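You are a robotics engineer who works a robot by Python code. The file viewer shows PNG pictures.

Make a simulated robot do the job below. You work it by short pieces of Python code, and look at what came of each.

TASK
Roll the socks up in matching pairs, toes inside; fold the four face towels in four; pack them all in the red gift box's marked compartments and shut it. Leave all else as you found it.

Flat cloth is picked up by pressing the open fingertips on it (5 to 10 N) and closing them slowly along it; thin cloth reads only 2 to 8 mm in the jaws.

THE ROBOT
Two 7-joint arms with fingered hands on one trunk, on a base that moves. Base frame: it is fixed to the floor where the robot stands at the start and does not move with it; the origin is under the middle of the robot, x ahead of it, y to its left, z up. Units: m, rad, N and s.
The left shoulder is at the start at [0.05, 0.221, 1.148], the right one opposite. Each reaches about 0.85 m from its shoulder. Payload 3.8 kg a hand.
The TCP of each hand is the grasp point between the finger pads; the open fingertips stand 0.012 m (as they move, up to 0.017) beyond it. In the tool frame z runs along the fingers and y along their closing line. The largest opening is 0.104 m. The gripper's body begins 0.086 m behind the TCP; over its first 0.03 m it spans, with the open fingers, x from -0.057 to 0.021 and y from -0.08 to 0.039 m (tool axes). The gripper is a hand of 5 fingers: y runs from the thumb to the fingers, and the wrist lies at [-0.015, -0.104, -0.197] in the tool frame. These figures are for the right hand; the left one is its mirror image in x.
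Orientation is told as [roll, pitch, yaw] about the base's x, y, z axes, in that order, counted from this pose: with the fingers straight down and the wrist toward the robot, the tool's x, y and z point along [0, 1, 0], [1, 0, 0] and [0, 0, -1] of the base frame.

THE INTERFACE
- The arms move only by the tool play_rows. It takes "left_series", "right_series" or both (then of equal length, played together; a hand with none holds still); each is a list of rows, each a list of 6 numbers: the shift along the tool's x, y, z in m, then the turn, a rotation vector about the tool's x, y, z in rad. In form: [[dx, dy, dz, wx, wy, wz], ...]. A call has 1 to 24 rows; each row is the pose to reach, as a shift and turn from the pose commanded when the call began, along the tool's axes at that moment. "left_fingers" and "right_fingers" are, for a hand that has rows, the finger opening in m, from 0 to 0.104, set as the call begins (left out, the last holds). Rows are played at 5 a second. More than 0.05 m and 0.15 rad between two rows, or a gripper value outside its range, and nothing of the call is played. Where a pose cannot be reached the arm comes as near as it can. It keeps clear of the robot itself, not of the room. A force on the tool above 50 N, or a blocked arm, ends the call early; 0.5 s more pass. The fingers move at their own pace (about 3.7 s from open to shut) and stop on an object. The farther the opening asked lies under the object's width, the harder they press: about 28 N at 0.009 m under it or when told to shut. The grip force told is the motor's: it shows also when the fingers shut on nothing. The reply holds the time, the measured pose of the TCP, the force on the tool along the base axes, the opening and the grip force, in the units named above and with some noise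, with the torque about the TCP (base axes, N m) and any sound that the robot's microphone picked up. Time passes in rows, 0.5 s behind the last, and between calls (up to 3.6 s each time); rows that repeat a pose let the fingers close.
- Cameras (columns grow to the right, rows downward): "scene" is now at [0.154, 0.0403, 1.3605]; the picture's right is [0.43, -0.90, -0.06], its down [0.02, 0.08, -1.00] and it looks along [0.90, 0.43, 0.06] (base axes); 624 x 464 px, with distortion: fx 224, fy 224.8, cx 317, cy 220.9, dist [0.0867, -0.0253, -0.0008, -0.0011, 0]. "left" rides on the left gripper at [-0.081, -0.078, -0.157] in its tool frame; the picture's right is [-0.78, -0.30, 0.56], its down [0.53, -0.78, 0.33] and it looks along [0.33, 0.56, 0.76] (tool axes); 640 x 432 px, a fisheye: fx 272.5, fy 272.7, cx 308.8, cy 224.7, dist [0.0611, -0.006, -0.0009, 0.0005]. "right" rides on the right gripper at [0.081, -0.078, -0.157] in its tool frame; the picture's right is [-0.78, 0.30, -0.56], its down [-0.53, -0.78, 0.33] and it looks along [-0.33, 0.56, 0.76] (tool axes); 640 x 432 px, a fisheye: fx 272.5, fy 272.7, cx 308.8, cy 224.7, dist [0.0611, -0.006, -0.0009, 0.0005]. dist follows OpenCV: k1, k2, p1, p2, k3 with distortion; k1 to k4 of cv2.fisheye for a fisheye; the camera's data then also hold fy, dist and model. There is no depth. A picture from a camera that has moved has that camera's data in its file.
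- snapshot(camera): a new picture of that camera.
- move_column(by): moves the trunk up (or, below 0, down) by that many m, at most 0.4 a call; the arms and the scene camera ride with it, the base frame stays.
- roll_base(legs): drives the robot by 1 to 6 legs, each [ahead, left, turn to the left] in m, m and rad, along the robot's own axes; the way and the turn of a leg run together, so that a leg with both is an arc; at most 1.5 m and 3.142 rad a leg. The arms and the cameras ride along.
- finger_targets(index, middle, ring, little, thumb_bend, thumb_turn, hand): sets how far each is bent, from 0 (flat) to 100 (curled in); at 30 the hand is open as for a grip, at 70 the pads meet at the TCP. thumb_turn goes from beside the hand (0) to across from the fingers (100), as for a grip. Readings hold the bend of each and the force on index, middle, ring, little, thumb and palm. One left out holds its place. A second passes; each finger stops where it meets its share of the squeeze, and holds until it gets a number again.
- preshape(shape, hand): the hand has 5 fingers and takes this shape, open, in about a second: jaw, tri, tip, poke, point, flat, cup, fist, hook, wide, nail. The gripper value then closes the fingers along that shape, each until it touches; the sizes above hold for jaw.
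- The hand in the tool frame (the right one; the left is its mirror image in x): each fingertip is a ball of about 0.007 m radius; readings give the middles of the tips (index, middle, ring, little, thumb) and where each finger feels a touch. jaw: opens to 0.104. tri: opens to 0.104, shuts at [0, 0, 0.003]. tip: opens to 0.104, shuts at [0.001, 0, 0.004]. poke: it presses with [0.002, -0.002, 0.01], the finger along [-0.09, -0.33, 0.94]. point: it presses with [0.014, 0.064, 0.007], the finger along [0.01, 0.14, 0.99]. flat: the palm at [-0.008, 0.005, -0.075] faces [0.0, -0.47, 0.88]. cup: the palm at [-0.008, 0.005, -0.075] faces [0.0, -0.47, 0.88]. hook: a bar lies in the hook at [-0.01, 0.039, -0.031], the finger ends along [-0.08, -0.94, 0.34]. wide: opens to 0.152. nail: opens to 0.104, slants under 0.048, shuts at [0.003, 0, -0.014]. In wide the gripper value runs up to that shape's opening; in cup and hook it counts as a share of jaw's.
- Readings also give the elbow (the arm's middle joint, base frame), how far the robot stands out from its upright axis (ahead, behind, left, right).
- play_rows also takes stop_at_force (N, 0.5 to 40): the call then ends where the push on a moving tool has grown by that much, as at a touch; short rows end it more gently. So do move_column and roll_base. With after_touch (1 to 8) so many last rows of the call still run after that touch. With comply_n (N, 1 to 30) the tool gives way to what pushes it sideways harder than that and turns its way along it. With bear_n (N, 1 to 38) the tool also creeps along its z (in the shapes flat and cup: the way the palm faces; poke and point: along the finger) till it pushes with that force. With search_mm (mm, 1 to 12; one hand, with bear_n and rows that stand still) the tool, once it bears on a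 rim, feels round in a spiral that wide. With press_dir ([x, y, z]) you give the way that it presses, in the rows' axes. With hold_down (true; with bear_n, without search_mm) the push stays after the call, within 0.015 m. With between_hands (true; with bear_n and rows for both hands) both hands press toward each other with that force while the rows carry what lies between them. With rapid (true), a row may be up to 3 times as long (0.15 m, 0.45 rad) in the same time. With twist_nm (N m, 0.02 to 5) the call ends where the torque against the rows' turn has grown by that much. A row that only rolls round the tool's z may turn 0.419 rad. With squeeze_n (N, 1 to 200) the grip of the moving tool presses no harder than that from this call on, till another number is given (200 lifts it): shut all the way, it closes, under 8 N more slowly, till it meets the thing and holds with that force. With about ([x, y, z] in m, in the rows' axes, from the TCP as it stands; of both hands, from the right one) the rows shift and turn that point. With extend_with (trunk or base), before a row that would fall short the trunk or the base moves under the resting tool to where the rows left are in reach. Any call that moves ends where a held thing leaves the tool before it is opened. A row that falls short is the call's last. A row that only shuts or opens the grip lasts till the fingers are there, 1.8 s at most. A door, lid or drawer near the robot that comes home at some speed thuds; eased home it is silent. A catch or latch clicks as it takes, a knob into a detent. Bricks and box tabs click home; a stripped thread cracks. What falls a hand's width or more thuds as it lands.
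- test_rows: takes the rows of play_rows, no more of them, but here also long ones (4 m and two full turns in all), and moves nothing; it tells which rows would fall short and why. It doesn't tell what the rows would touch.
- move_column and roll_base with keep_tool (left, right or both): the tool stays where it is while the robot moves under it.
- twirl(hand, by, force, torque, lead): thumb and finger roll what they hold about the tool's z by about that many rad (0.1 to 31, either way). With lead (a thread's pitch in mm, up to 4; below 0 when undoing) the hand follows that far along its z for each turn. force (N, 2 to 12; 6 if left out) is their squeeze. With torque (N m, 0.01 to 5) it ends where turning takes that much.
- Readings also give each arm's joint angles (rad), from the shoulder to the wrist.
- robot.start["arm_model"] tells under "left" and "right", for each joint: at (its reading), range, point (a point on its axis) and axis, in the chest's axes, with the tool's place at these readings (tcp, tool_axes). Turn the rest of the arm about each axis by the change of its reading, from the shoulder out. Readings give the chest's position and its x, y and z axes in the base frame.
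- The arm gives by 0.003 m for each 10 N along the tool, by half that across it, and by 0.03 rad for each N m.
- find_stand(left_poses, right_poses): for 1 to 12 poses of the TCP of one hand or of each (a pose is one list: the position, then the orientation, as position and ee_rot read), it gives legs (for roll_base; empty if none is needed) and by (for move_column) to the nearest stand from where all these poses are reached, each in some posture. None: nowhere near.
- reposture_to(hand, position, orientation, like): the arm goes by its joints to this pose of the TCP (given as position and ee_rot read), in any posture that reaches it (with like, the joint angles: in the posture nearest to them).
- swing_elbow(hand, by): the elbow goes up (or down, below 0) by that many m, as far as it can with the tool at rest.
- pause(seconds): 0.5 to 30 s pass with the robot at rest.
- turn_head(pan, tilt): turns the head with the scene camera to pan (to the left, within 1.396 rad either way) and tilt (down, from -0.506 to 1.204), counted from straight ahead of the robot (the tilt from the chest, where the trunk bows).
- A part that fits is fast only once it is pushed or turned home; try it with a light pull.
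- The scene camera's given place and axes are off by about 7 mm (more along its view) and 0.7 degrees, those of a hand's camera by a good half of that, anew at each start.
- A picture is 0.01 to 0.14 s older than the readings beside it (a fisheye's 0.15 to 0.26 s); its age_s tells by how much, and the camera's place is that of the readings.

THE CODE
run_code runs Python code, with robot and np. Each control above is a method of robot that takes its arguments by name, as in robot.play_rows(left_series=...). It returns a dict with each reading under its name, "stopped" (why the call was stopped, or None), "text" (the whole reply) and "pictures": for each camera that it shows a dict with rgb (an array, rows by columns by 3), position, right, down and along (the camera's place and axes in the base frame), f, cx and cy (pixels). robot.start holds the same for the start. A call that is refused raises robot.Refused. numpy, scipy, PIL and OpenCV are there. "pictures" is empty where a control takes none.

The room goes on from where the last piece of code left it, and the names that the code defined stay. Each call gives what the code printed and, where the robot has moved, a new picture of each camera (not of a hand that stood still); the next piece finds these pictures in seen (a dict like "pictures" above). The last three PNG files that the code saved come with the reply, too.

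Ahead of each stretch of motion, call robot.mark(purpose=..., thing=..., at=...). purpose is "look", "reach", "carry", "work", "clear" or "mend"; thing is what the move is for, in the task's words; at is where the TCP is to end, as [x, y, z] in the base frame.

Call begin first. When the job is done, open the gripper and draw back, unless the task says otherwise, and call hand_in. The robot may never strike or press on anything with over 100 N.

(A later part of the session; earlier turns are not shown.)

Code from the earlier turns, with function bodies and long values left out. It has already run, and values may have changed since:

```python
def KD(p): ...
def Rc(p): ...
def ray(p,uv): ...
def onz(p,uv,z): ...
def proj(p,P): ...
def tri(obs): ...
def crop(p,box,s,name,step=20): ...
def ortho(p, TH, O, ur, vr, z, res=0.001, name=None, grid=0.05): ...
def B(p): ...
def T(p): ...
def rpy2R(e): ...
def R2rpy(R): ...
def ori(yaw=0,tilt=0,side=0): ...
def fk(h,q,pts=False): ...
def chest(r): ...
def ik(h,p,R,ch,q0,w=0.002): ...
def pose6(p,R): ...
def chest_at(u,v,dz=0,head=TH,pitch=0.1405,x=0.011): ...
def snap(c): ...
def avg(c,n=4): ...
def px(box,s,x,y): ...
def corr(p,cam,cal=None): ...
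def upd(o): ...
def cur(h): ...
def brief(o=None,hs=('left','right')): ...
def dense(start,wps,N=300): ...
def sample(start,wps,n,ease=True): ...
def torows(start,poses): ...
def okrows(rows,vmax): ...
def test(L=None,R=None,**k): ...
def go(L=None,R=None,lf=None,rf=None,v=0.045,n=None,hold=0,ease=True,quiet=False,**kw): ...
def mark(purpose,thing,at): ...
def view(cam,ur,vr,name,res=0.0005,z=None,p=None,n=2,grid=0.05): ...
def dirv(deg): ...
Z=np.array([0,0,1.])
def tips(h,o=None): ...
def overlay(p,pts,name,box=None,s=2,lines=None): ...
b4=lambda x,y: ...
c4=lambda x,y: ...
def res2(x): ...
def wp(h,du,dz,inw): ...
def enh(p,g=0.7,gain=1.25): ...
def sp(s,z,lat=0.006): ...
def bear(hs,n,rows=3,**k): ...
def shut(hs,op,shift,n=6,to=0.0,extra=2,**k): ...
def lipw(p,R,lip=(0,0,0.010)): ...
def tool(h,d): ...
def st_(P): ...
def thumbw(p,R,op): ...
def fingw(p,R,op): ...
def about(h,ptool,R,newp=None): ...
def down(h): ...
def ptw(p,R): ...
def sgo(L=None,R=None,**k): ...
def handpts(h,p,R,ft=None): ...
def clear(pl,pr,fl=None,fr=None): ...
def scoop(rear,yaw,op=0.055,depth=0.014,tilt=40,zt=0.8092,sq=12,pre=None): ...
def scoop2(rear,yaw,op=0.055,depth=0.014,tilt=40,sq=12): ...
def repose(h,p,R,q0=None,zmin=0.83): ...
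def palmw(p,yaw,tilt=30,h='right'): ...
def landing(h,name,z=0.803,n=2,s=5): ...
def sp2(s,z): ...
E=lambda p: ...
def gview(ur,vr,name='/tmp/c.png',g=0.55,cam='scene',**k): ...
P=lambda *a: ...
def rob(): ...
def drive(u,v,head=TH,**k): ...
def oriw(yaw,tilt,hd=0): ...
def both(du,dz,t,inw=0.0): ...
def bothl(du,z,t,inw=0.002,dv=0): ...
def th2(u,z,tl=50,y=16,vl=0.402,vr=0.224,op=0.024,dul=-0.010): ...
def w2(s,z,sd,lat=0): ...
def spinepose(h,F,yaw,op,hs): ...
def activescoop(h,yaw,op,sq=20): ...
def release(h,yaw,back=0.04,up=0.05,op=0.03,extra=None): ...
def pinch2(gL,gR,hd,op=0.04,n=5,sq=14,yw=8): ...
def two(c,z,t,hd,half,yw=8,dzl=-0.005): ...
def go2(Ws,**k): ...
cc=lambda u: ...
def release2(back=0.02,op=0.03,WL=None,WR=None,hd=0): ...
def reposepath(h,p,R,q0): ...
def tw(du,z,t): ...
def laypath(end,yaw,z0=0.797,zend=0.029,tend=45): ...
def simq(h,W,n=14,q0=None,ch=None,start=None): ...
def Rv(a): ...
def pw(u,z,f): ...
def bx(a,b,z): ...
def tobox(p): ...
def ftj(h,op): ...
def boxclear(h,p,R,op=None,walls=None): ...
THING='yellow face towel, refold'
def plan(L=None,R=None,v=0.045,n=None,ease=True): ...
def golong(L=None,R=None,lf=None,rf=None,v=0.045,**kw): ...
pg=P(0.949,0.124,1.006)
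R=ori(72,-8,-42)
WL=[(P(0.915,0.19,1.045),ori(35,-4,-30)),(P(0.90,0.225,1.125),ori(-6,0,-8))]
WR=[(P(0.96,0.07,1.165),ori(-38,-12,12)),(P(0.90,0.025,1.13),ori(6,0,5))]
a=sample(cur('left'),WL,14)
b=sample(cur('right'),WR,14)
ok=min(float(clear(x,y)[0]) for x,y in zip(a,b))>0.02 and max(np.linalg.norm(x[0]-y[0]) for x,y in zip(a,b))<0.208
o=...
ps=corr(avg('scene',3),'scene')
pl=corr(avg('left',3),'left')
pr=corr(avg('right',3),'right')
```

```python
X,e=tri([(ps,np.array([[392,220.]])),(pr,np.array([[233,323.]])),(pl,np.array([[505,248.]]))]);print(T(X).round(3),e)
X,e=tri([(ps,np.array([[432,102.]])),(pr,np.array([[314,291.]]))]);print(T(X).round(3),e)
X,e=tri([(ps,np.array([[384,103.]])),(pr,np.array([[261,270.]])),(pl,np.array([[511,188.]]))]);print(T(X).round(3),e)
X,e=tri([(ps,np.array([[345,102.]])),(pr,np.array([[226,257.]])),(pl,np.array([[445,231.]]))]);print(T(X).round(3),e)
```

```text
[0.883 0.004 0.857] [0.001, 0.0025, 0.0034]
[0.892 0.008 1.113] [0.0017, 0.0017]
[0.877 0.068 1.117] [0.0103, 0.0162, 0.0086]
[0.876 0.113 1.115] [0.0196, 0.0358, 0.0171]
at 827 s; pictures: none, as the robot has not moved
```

```python
hd=0;half=0.1075;yw=6;c0=P(0.87,0.135,0)
def twz(du,h,t): return tw(du,0.80+h-0.01,t)
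W1=[twz(0.01,0.29,0),twz(0.045,0.255,0),twz(0.09,0.22,0),twz(0.14,0.18,0),twz(0.19,0.14,2),twz(0.228,0.105,6)]
W2=[twz(0.20,0.125,14),twz(0.15,0.125,22),twz(0.10,0.10,32),twz(0.06,0.065,39),twz(0.035,0.036,42)]
for i,h in enumerate(('left','right')):
    q=simq(h,[w[i] for w in W1+W2],24);print(h,q[:,-1].max().round(4),np.abs(np.diff(q[:,:7],axis=0)).max().round(2),q[-1].round(2))
print([float(clear(*w)[0]) for w in W1+W2])
mark('work',THING,W1[-1][1][0])
o=go2(W1,v=0.02)
ps=corr(avg('scene',3),'scene');crop(enh(ps),(240,60,450,240),5,'/tmp/a.png')
```

```text
left 0.0 0.19 [ 1.05  0.91 -1.69  2.12 -0.6  -1.24  1.75  0.  ]
right 0.0 0.19 [ 1.53  0.76 -2.19  2.12 -0.43 -1.42  2.01  0.  ]
[0.013, 0.013, 0.013, 0.013, 0.013, 0.013, 0.013, 0.013, 0.013, 0.013, 0.013]
t 832.2 stopped: None
  left [1.0963 0.2417 0.9007] yaw -6 z [ 0.1  -0.   -0.99] F [-0.2 -0.3  0.1] open 0.0 grip 24.3 ff [0.1, 0.0, 0.1, 0.0, 0.0, 0.0] q [ 1.54  0.49 -1.5   1.22  0.91 -0.94  0.8 ]
  right [1.0969 0.0268 0.9052] yaw 6 z [ 0.11 -0.01 -0.99] F [ 0.3 -0.4  0.7] open 0.0 grip 23.6 ff [0.1, 0.0, 0.0, 0.0, 0.0, 0.0] q [ 1.86  0.43 -2.01  1.22  1.19 -0.74  0.98]
   > left joints allow a turn about the tool's z of: [1.047, -1.222]
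   > right joints allow a turn about the tool's z of: [1.222, -1.047]
at 833 s; pictures: scene, right, left, a.png
```

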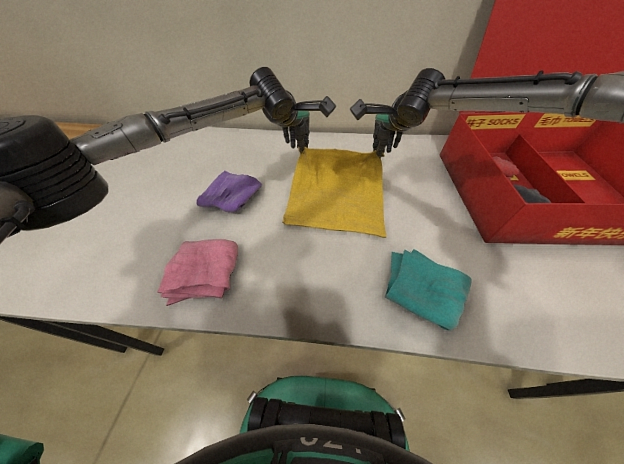

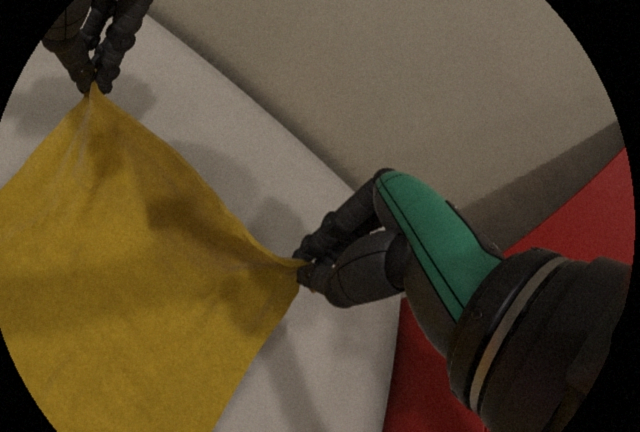

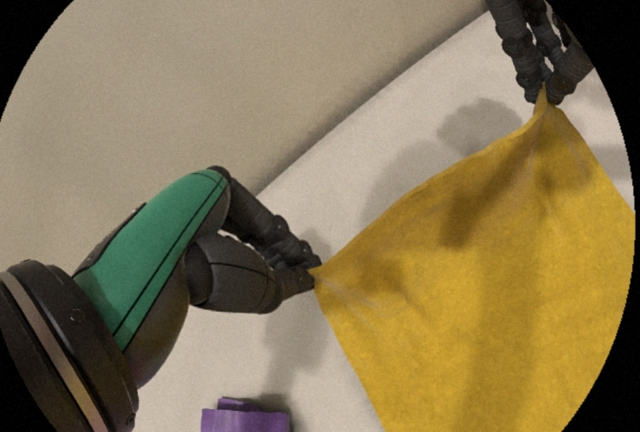

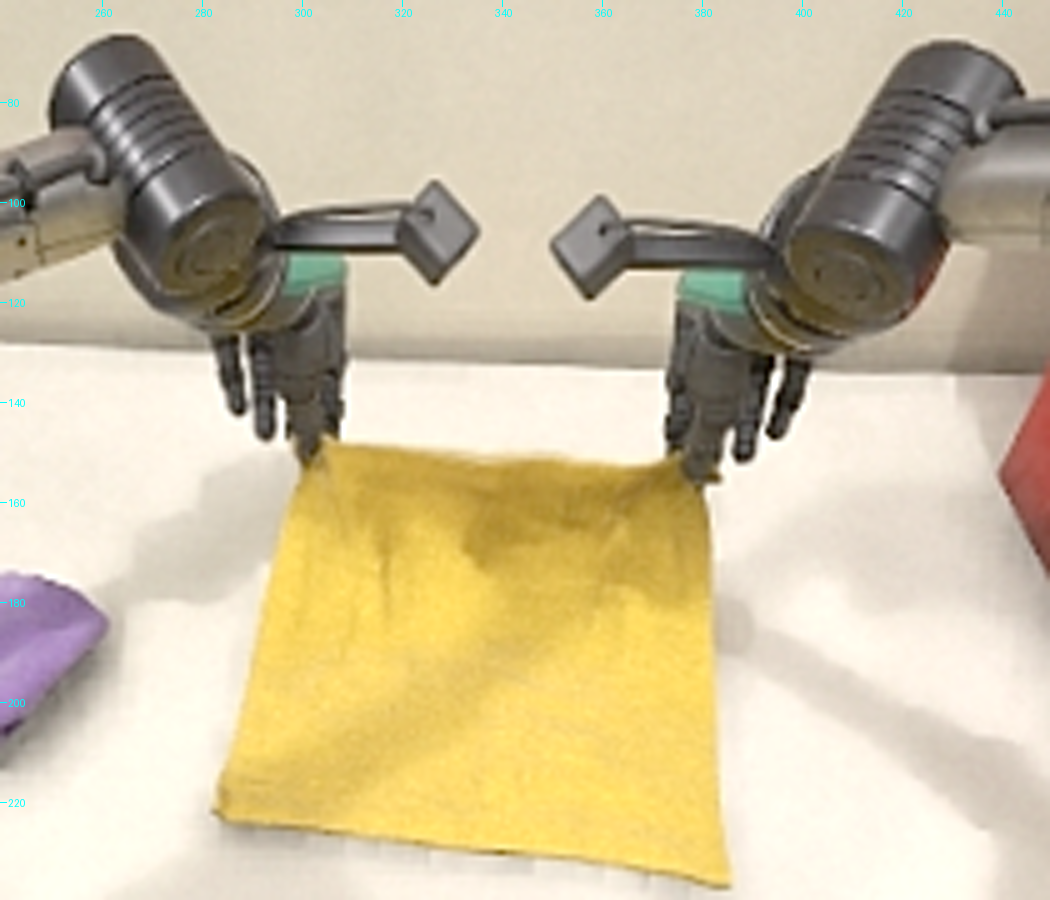

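```python
cs=T(onz(ps,np.array([[282.5,223.],[385.5,236.5]]),0.801));print(cs.round(3),np.linalg.norm(cs[0]-cs[1]))
print(proj(ps,B(np.vstack([tips('left')[4],tips('right')[4]]))).round(1))
```

```text
[[0.897 0.272 0.801]
 [0.876 0.006 0.801]] 0.2669196955683139
[[300.7 148.2]
 [379.9 149.6]]
at 833 s; pictures: none, as the robot has not moved
```

```python
hd=-4;half=0.1085;c0=P(0.903,0.146,0)
W2=[twz(0.165,0.122,13),twz(0.115,0.122,22),twz(0.07,0.098,32),twz(0.03,0.064,39),twz(0.0,0.034,42)]
mark('work',THING,W2[-1][1][0])
o=go2(W2,v=0.018)
ps=corr(avg('scene',3),'scene');crop(enh(ps),(240,120,450,290),5,'/tmp/a.png')
```

```text
t 838.0 stopped: None
  left [0.9037 0.2536 0.8256] yaw -12 z [ 0.67 -0.05 -0.74] F [-0.2 -0.5 -0.1] open 0.0 grip 23.4 ff [0.0, 0.1, 0.0, 0.0, 0.1, 0.1] q [ 0.99  0.98 -1.62  2.11 -0.64 -1.09  1.76]
  right [0.8887 0.0388 0.8309] yaw 4 z [ 0.66 -0.04 -0.75] F [ 0.4 -0.1  0.5] open 0.0 grip 23.9 ff [0.0, 0.1, 0.0, 0.0, 0.0, 0.0] q [ 1.51  0.67 -2.18  2.12 -0.37 -1.55  2.02]
   > left joints allow a turn about the tool's z of: [1.571, -2.618]
   > right joints allow a turn about the tool's z of: [2.269, -1.571]
at 838 s; pictures: scene, right, left, a.png
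```

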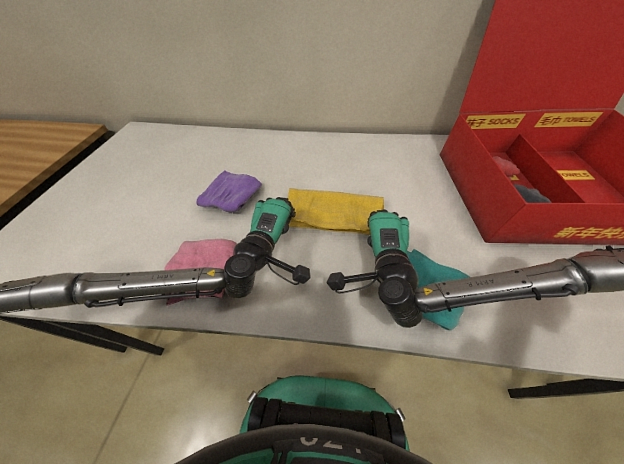

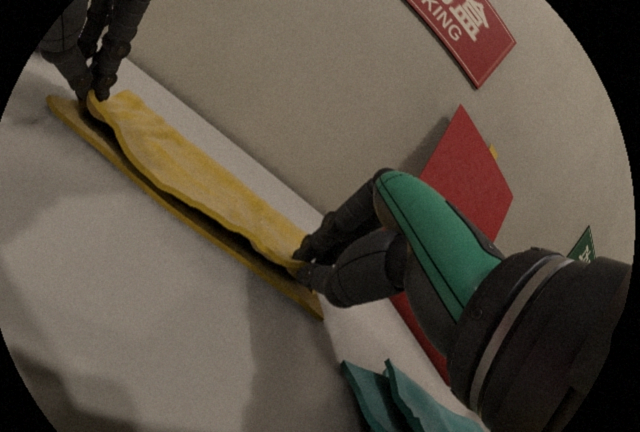

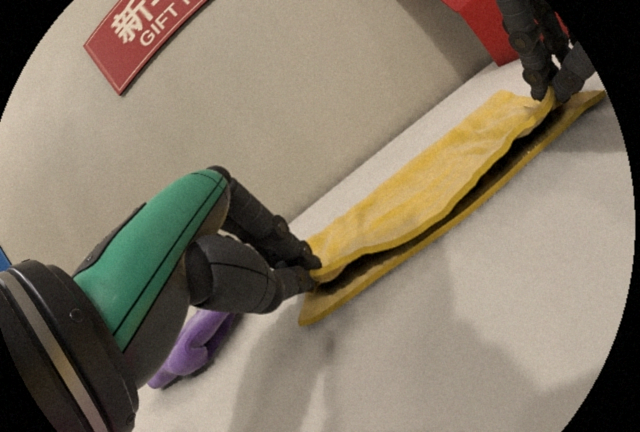

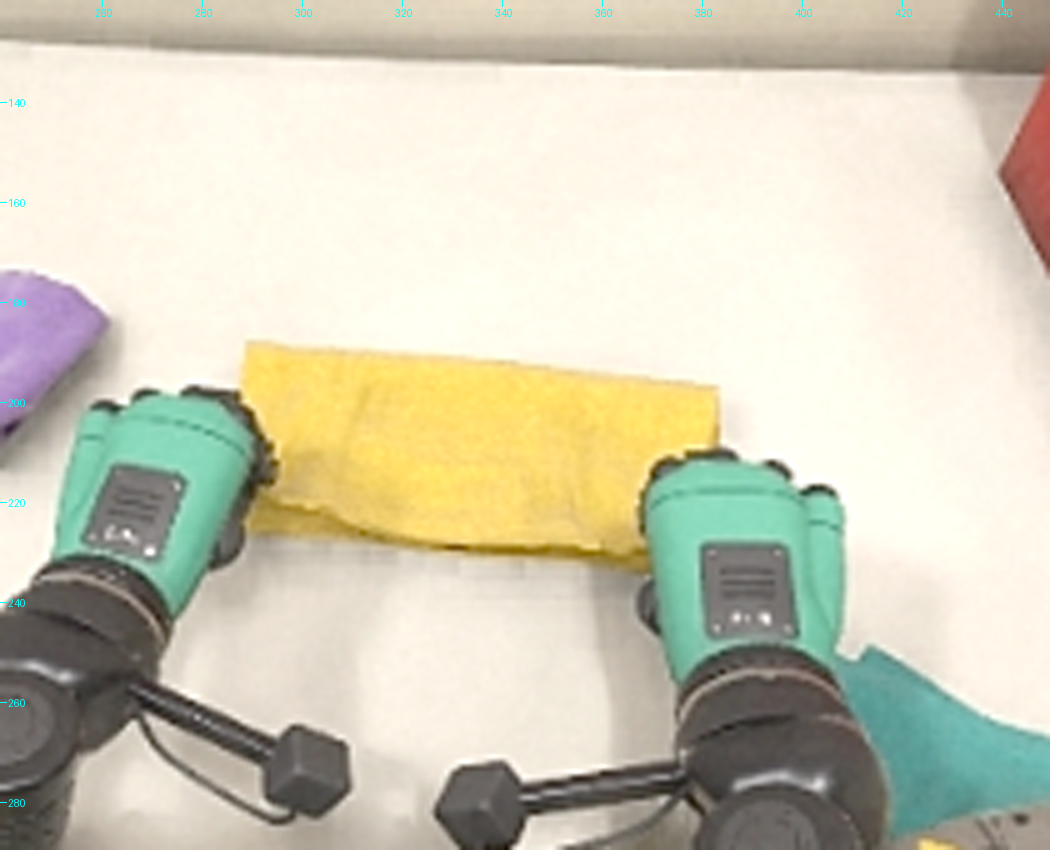

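```python
WRr=[(P(0.87,0.03,0.89),ori(15,25)),(P(0.93,0.09,0.92),ori(55,5)),(P(0.955,0.135,0.90),ori(86,0))]
WLl=[(P(0.87,0.28,0.89),ori(-12,28)),(P(0.90,0.40,0.91),ori(-14,18)),(P(0.925,0.45,0.89),ori(-14,14))]
for h,W in (('left',WLl),('right',WRr)):
    q=simq(h,W,16);print(h,q[:,-1].max().round(4),np.abs(np.diff(q[:,:7],axis=0)).max().round(2),q[-1].round(2))
a=sample(cur('left'),WLl,14);b=sample(cur('right'),WRr,14);print([float(clear(x,y)[0]) for x,y in zip(a,b)])
```

```text
left 0.0 0.12 [ 1.38  1.48 -1.5   2.01  0.96 -0.53  0.6   0.  ]
right 0.0002 0.77 [ 1.77  0.43 -1.82  1.26  2.19 -0.91 -0.9   0.  ]
[0.021, 0.044, 0.073, 0.101, 0.123, 0.145, 0.169, 0.194, 0.22, 0.23, 0.236, 0.24, 0.243, 0.244]
at 838 s; pictures: none, as the robot has not moved
```

```python
WRr=[(P(0.87,0.03,0.88),ori(4,22)),(P(0.90,0.05,0.92),ori(15,2)),(P(0.94,0.10,0.92),ori(55,0)),(P(0.955,0.135,0.90),ori(86,0))]
q=simq('right',WRr,16);print(q[:,-1].max().round(4),np.abs(np.diff(q[:,:7],axis=0)).max().round(2),q[-1].round(2))
if np.abs(np.diff(q[:,:7],axis=0)).max()<0.5:
    o=release2(WL=WLl,WR=WRr,hd=-4)
    gview((0.82,1.15),(-0.08,0.58),'/tmp/c.png')
```

```text
0.0 0.26 [ 1.63  0.44 -1.6   1.26  1.98 -1.01 -0.83  0.  ]
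t 842.9 stopped: None
  left [0.9256 0.4496 0.8891] yaw -14 z [ 0.23 -0.07 -0.97] F [-0.3 -0.1  0.1] open 0.0304 grip 0.1 ff [0.0, 0.1, 0.1, 0.0, 0.0, 0.0] q [ 1.36  1.48 -1.48  2.    0.98 -0.52  0.59]
  right [0.9548 0.1356 0.8996] yaw 86 z [-0. -0. -1.] F [ 0.4 -0.4  0.8] open 0.0308 grip 0.0 ff [0.1, 0.0, 0.0, 0.0, 0.1, 0.0] q [ 1.66  0.44 -1.65  1.26  2.03 -0.99 -0.84]
   > left joints allow a turn about the tool's z of: [0.0, -2.618]
   > right joints allow a turn about the tool's z of: [3.316, -0.873]
at 843 s; pictures: scene, right, left, c.png
```

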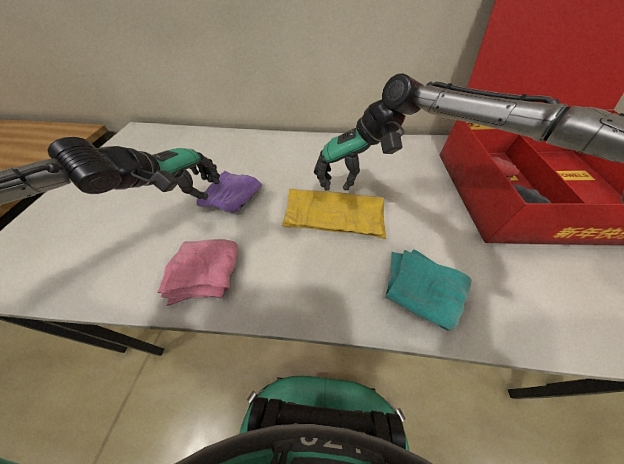

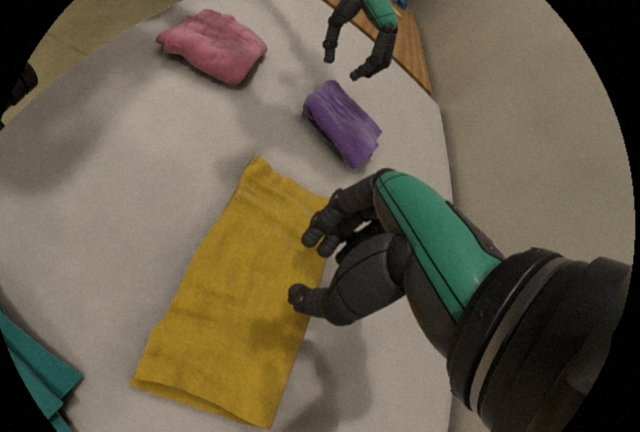

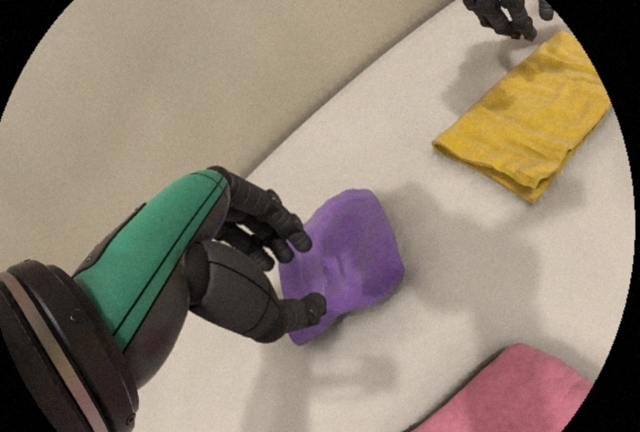

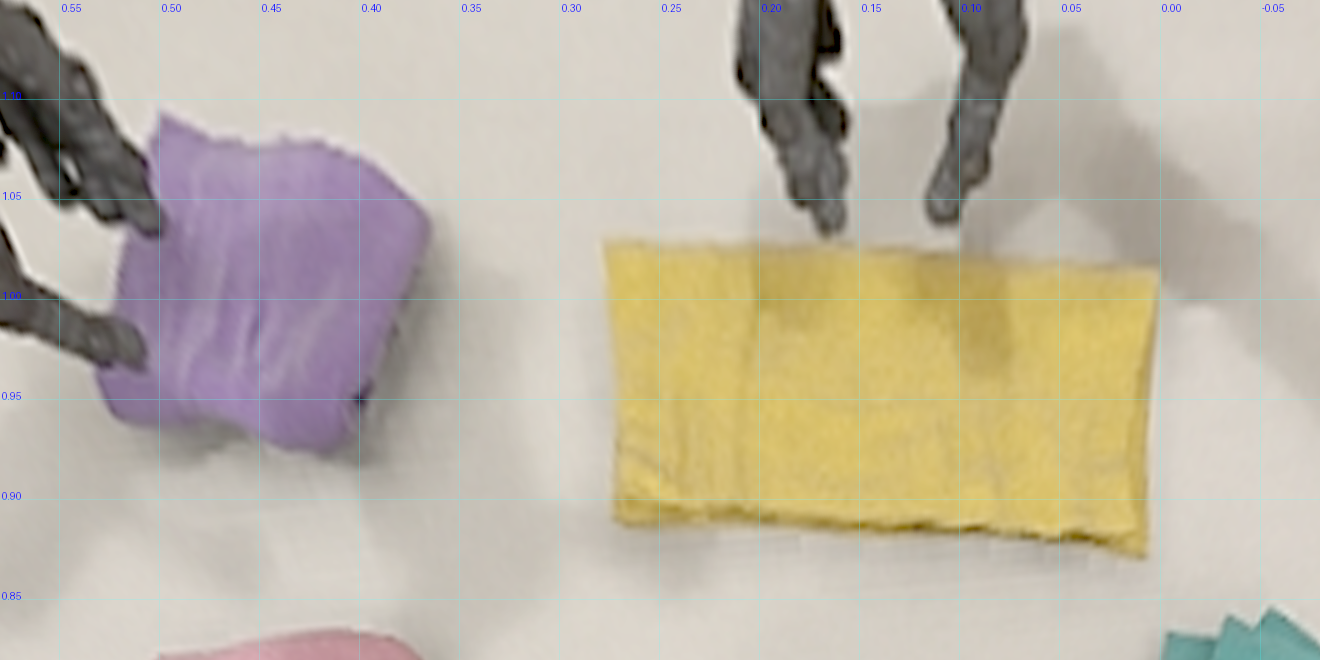

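```python
gview((0.84,1.08),(-0.04,0.32),'/tmp/a.png',cam='right',z=0.806,res=0.0004)
gview((0.86,1.12),(0.30,0.58),'/tmp/b.png',cam='left',z=0.815,res=0.0004)
pl=corr(avg('left',3),'left');pr=corr(avg('right',3),'right');ps=corr(avg('scene',3),'scene')
crop(enh(pr,0.6,1.4),(270,50,410,190),7,'/tmp/c.png')
```

```text
at 843 s; pictures: a.png, b.png, c.png
```

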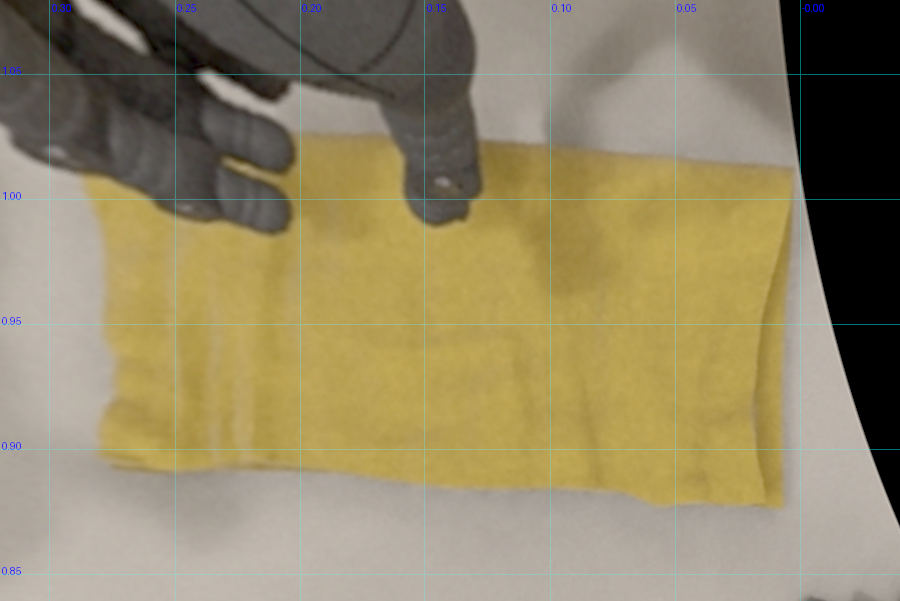

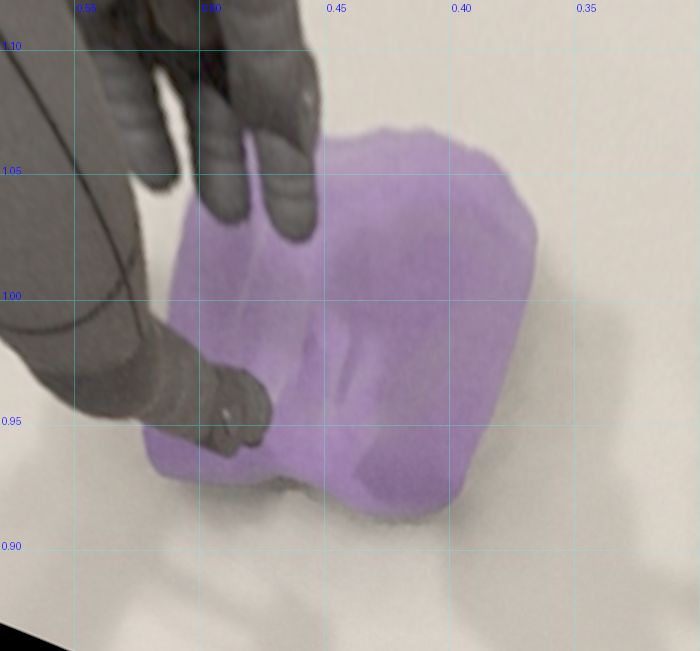

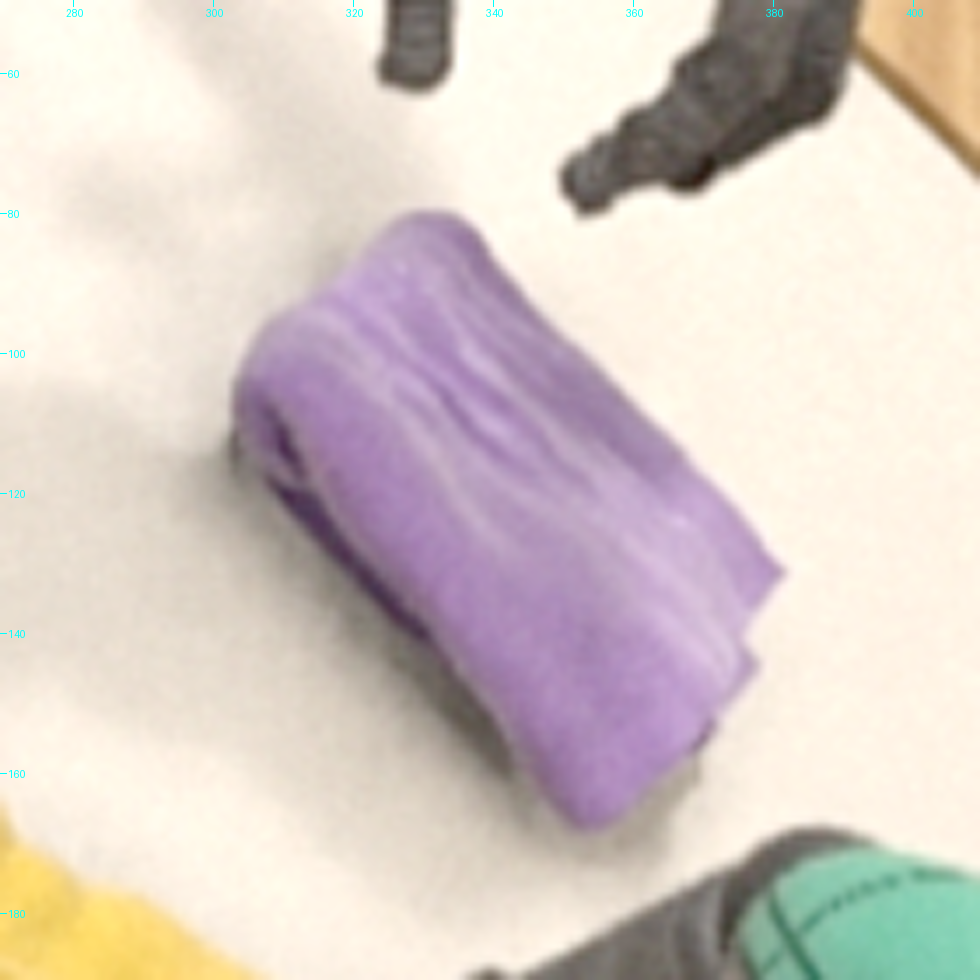

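```python
THING='yellow face towel'
g=P(0.952,0.142,0.8225);F=P(0.964,0.449,0.845)
mark('reach',THING,g)
sgo(R=[(g+Z*0.03,ori(86,0)),(g,ori(86,0))],L=[spinepose('left',F,-13,0.036,0.014)],rf=0.052,lf=0.036,v=0.02,hold=1,quiet=True)
o=bear(('right',),6,5);brief(o,['right'])
mark('work',THING,cur('right')[0])
o=shut(('right',),0.052,0.0,n=6,extra=3,squeeze_n=24);brief(o,['right'])
landing('left','/tmp/a.png',z=0.81)
```

```text
t 845.9 stopped: None
  right [0.9527 0.142  0.8209] yaw 86 z [ 0.01 -0.   -1.  ] F [ 0.6 -0.7  4.8] open 0.0512 grip 0.1 ff [0.0, 0.0, 0.1, 0.0, 0.1, 0.0] q [ 1.53  0.39 -1.69  1.19  2.   -0.87 -0.93]
   > right joints allow a turn about the tool's z of: [0.524, -0.698]
t 851.1 stopped: None
  right [0.9531 0.1418 0.8213] yaw 86 z [ 0.01 -0.   -1.  ] F [ 1.1 -0.9  6. ] open 0.0 grip 24.5 ff [0.0, 0.0, 0.1, 0.0, 0.0, 0.0] q [ 1.53  0.39 -1.69  1.19  2.   -0.87 -0.93]
   > right joints allow a turn about the tool's z of: [0.524, -0.698]
at 851 s; pictures: scene, right, left, a.png
```

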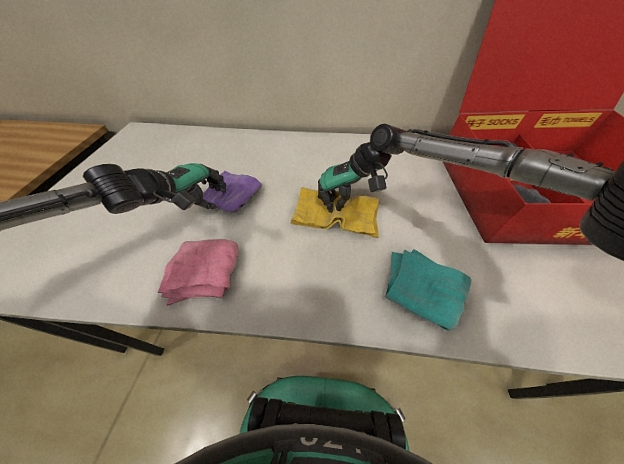

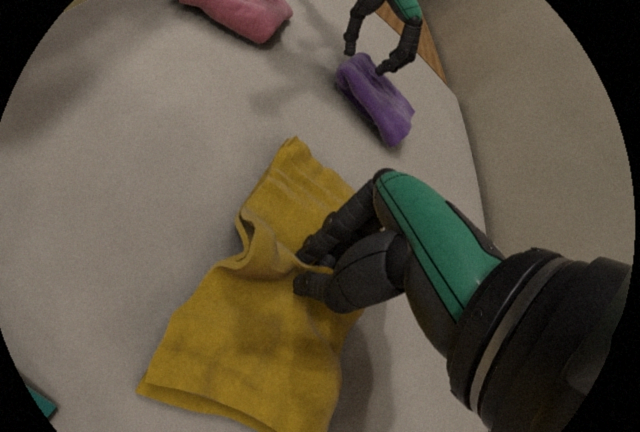

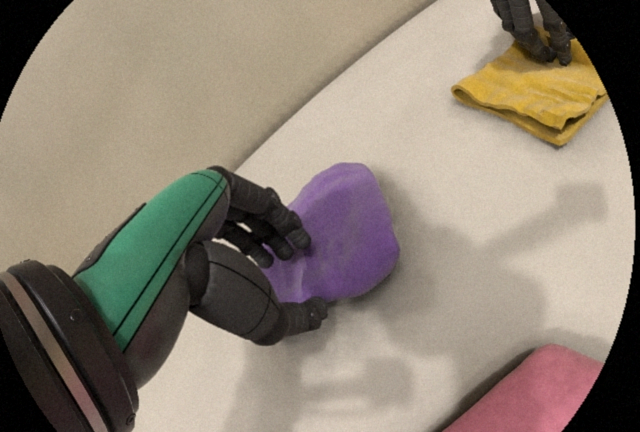

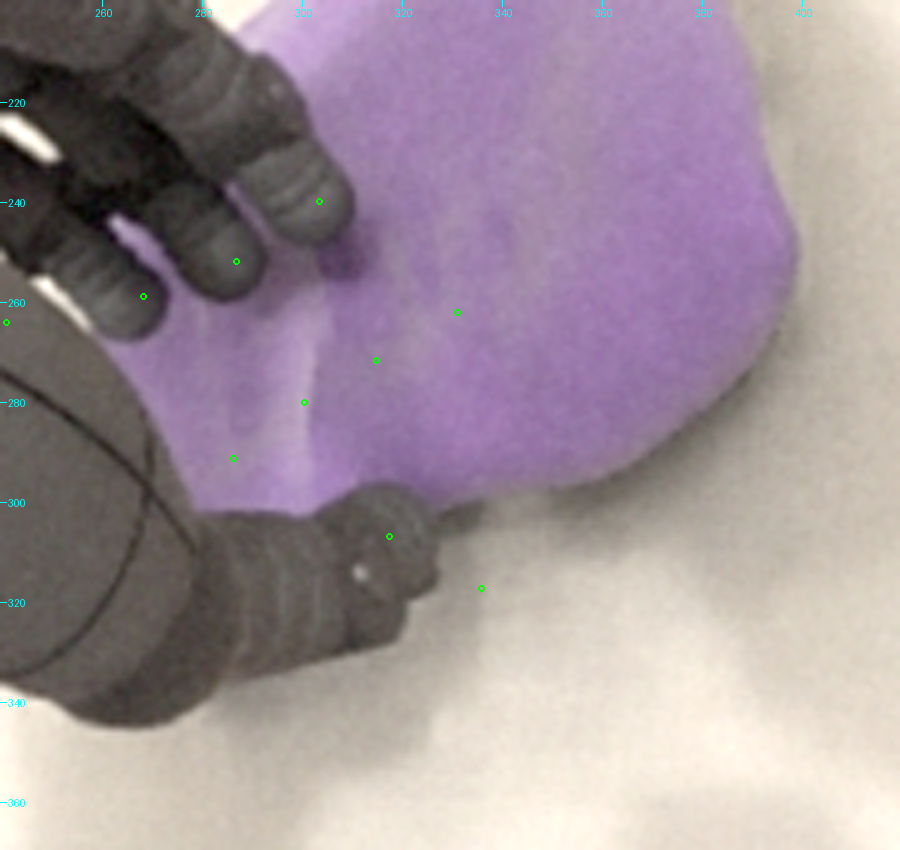

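```python
THING='purple face towel'
F=P(0.963,0.449,0.812);W=[spinepose('left',F,-13,0.036,0.014)]
mark('reach',THING,W[0][0])
o=go(L=W,v=0.005,ease=False,stop_at_force=2.5);print(tips('left').round(3))
```

```text
t 853.0 stopped: stopped in row 7 (left hand): the force on the tool changed by as much as was asked; the commanded pose now lies on the row's line, as far along as the tool got
  left [0.9389 0.4543 0.8179] yaw -13 z [ 0.28 -0.06 -0.96] F [0.  0.2 0.7] open 0.0354 grip 0.0 ff [0.0, 0.0, 0.1, 0.0, 0.0, 0.0] q [ 1.18  1.38 -1.49  1.87  0.57 -0.36  0.91]
   > left joints allow a turn about the tool's z of: [0.0, -2.793]
   > stopped in row 7 (left hand): the force on the tool changed by as much as was asked; the commanded pose now lies on the row's line, as far along as the tool got
[[0.962 0.442 0.822]
 [0.965 0.459 0.821]
 [0.969 0.474 0.825]
 [0.97  0.491 0.838]
 [0.916 0.459 0.807]]
at 853 s; pictures: scene, left
```

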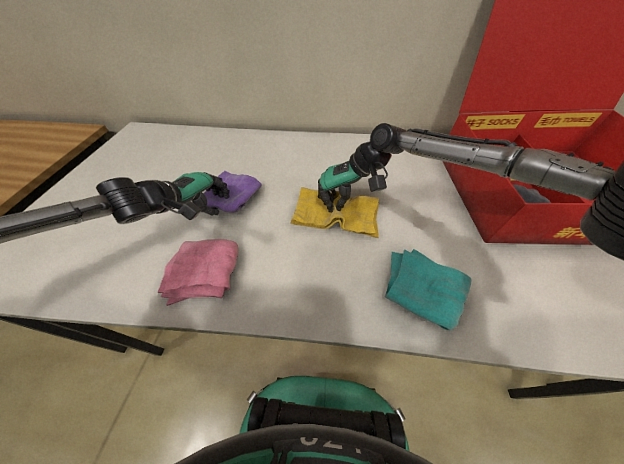

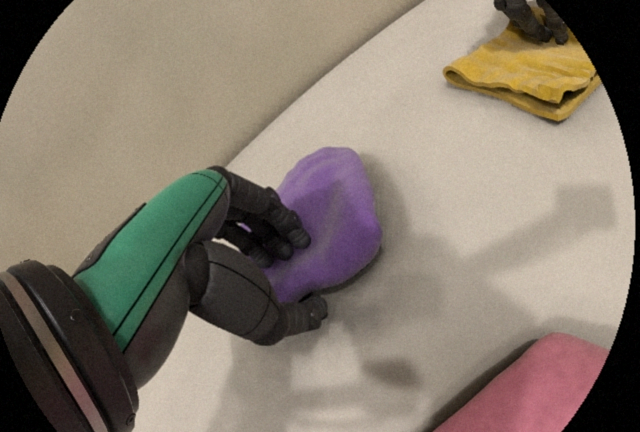

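```python
F=P(0.9635,0.449,0.8215)
W=[fingw(F,ori(-13,t),o_) for t,o_ in [(24,0.031),(30,0.021),(41,0.008)]]
print(simq('left',W,8).round(2))
```

```text
[[ 1.09  1.38 -1.43  1.87  0.38 -0.32  1.07  0.  ]
 [ 0.98  1.38 -1.34  1.87  0.16 -0.29  1.27  0.  ]
 [ 0.85  1.38 -1.23  1.87 -0.08 -0.27  1.47  0.  ]
 [ 0.71  1.36 -1.1   1.86 -0.31 -0.27  1.67  0.  ]
 [ 0.58  1.34 -0.98  1.85 -0.55 -0.27  1.86  0.  ]
 [ 0.47  1.32 -0.87  1.83 -0.77 -0.28  2.04  0.  ]
 [ 0.38  1.29 -0.79  1.82 -0.98 -0.3   2.21  0.  ]
 [ 0.33  1.26 -0.76  1.8  -1.18 -0.33  2.37  0.  ]]
at 853 s; pictures: none, as the robot has not moved
```

```python
mark('work',THING,cur('left')[0])
o=activescoop('left',-13,0.036);brief(o,['left'])
pl=corr(avg('left',2),'left');overlay(enh(pl),tips('left'),'/tmp/a.png',(220,160,440,360),4)
```

```text
stack 0.0171
t 855.5 stopped: None
  left [0.9526 0.4523 0.8187] yaw -12 z [ 0.64 -0.15 -0.75] F [-0.7 -0.2  2.8] open 0.0 grip 20.4 ff [0.1, 0.1, 0.1, 0.0, 0.0, 0.0] q [ 0.37  1.28 -0.81  1.81 -1.18 -0.35  2.4 ]
   > left joints allow a turn about the tool's z of: [0.0, -3.316]
at 855 s; pictures: scene, left, a.png
```

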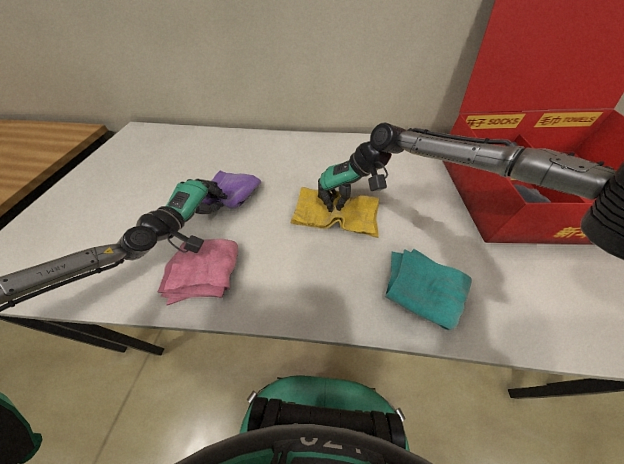

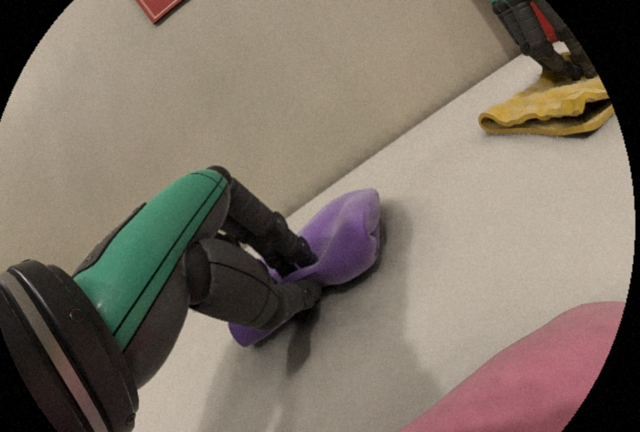

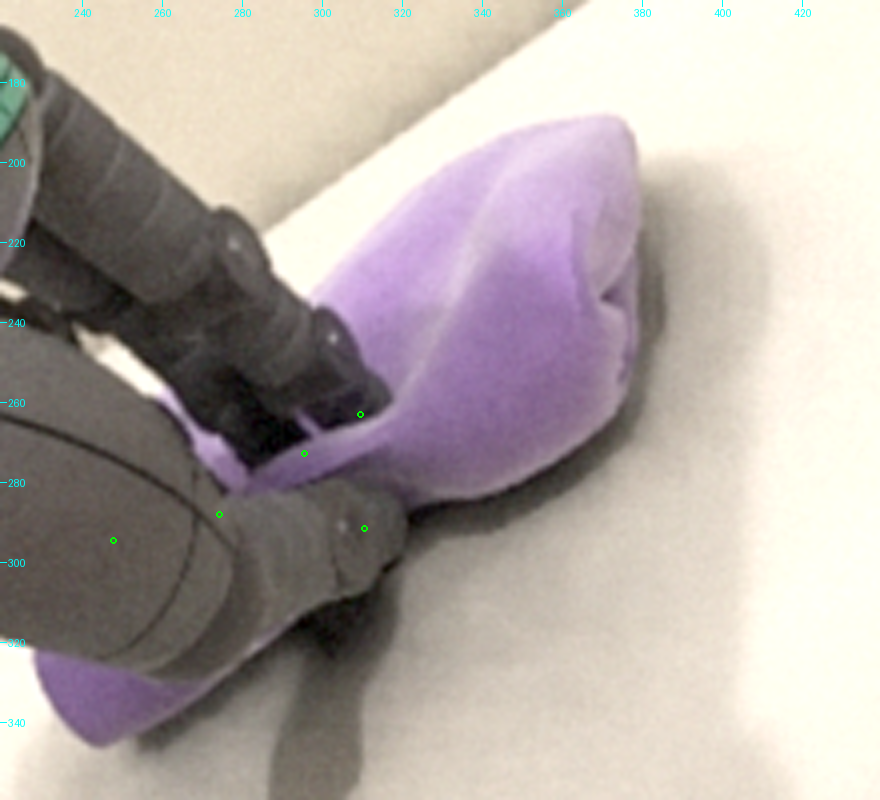

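```python
WL=[lipw(P(0.975,0.447,0.86),ori(-12,34)),lipw(P(1.0,0.435,0.92),ori(-11,20)),lipw(P(1.005,0.42,0.985),ori(-10,4))]
WR=[(P(0.953,0.142,0.87),ori(86,0)),(P(0.953,0.142,0.93),ori(86,0)),(P(0.953,0.142,0.995),ori(86,0))]
print(simq('left',WL,10).round(2))
mark('carry','yellow and purple face towels',WR[-1][0])
o=sgo(L=WL,R=WR,v=0.018)
ps=corr(avg('scene',3),'scene');crop(enh(ps),(170,70,400,240),5,'/tmp/a.png')
```

```text
[[ 0.53  1.34 -0.91  1.86 -0.83 -0.31  2.12  0.  ]
 [ 0.74  1.37 -1.06  1.89 -0.43 -0.3   1.79  0.  ]
 [ 0.97  1.38 -1.22  1.9   0.03 -0.31  1.4   0.  ]
 [ 1.15  1.36 -1.32  1.89  0.43 -0.38  1.05  0.  ]
 [ 1.26  1.33 -1.35  1.87  0.71 -0.47  0.81  0.  ]
 [ 1.34  1.29 -1.34  1.84  0.9  -0.59  0.66  0.  ]
 [ 1.4   1.25 -1.33  1.81  1.02 -0.71  0.57  0.  ]
 [ 1.46  1.21 -1.31  1.77  1.12 -0.83  0.5   0.  ]
 [ 1.51  1.15 -1.3   1.72  1.19 -0.95  0.46  0.  ]
 [ 1.56  1.1  -1.29  1.66  1.24 -1.06  0.42  0.  ]]
t 858.9 stopped: None
  left [1.0054 0.4193 0.9938] yaw -10 z [ 0.07 -0.01 -1.  ] F [-0.3  0.1 -0.5] open 0.0 grip 19.9 ff [0.0, 0.0, 0.0, 0.0, 0.0, 0.1] q [ 1.58  1.1  -1.31  1.66  1.25 -1.06  0.43]
  right [0.9538 0.1421 0.9939] yaw 86 z [-0. -0. -1.] F [ 0.3 -0.4  0.4] open 0.0 grip 24.4 ff [0.0, 0.0, 0.1, 0.1, 0.0, 0.0] q [ 1.81  0.43 -1.6   1.26  2.08 -1.12 -0.76]
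   > left joints allow a turn about the tool's z of: [1.745, -2.618]
   > right joints allow a turn about the tool's z of: [3.142, -0.873]
at 860 s; pictures: scene, right, left, a.png
```

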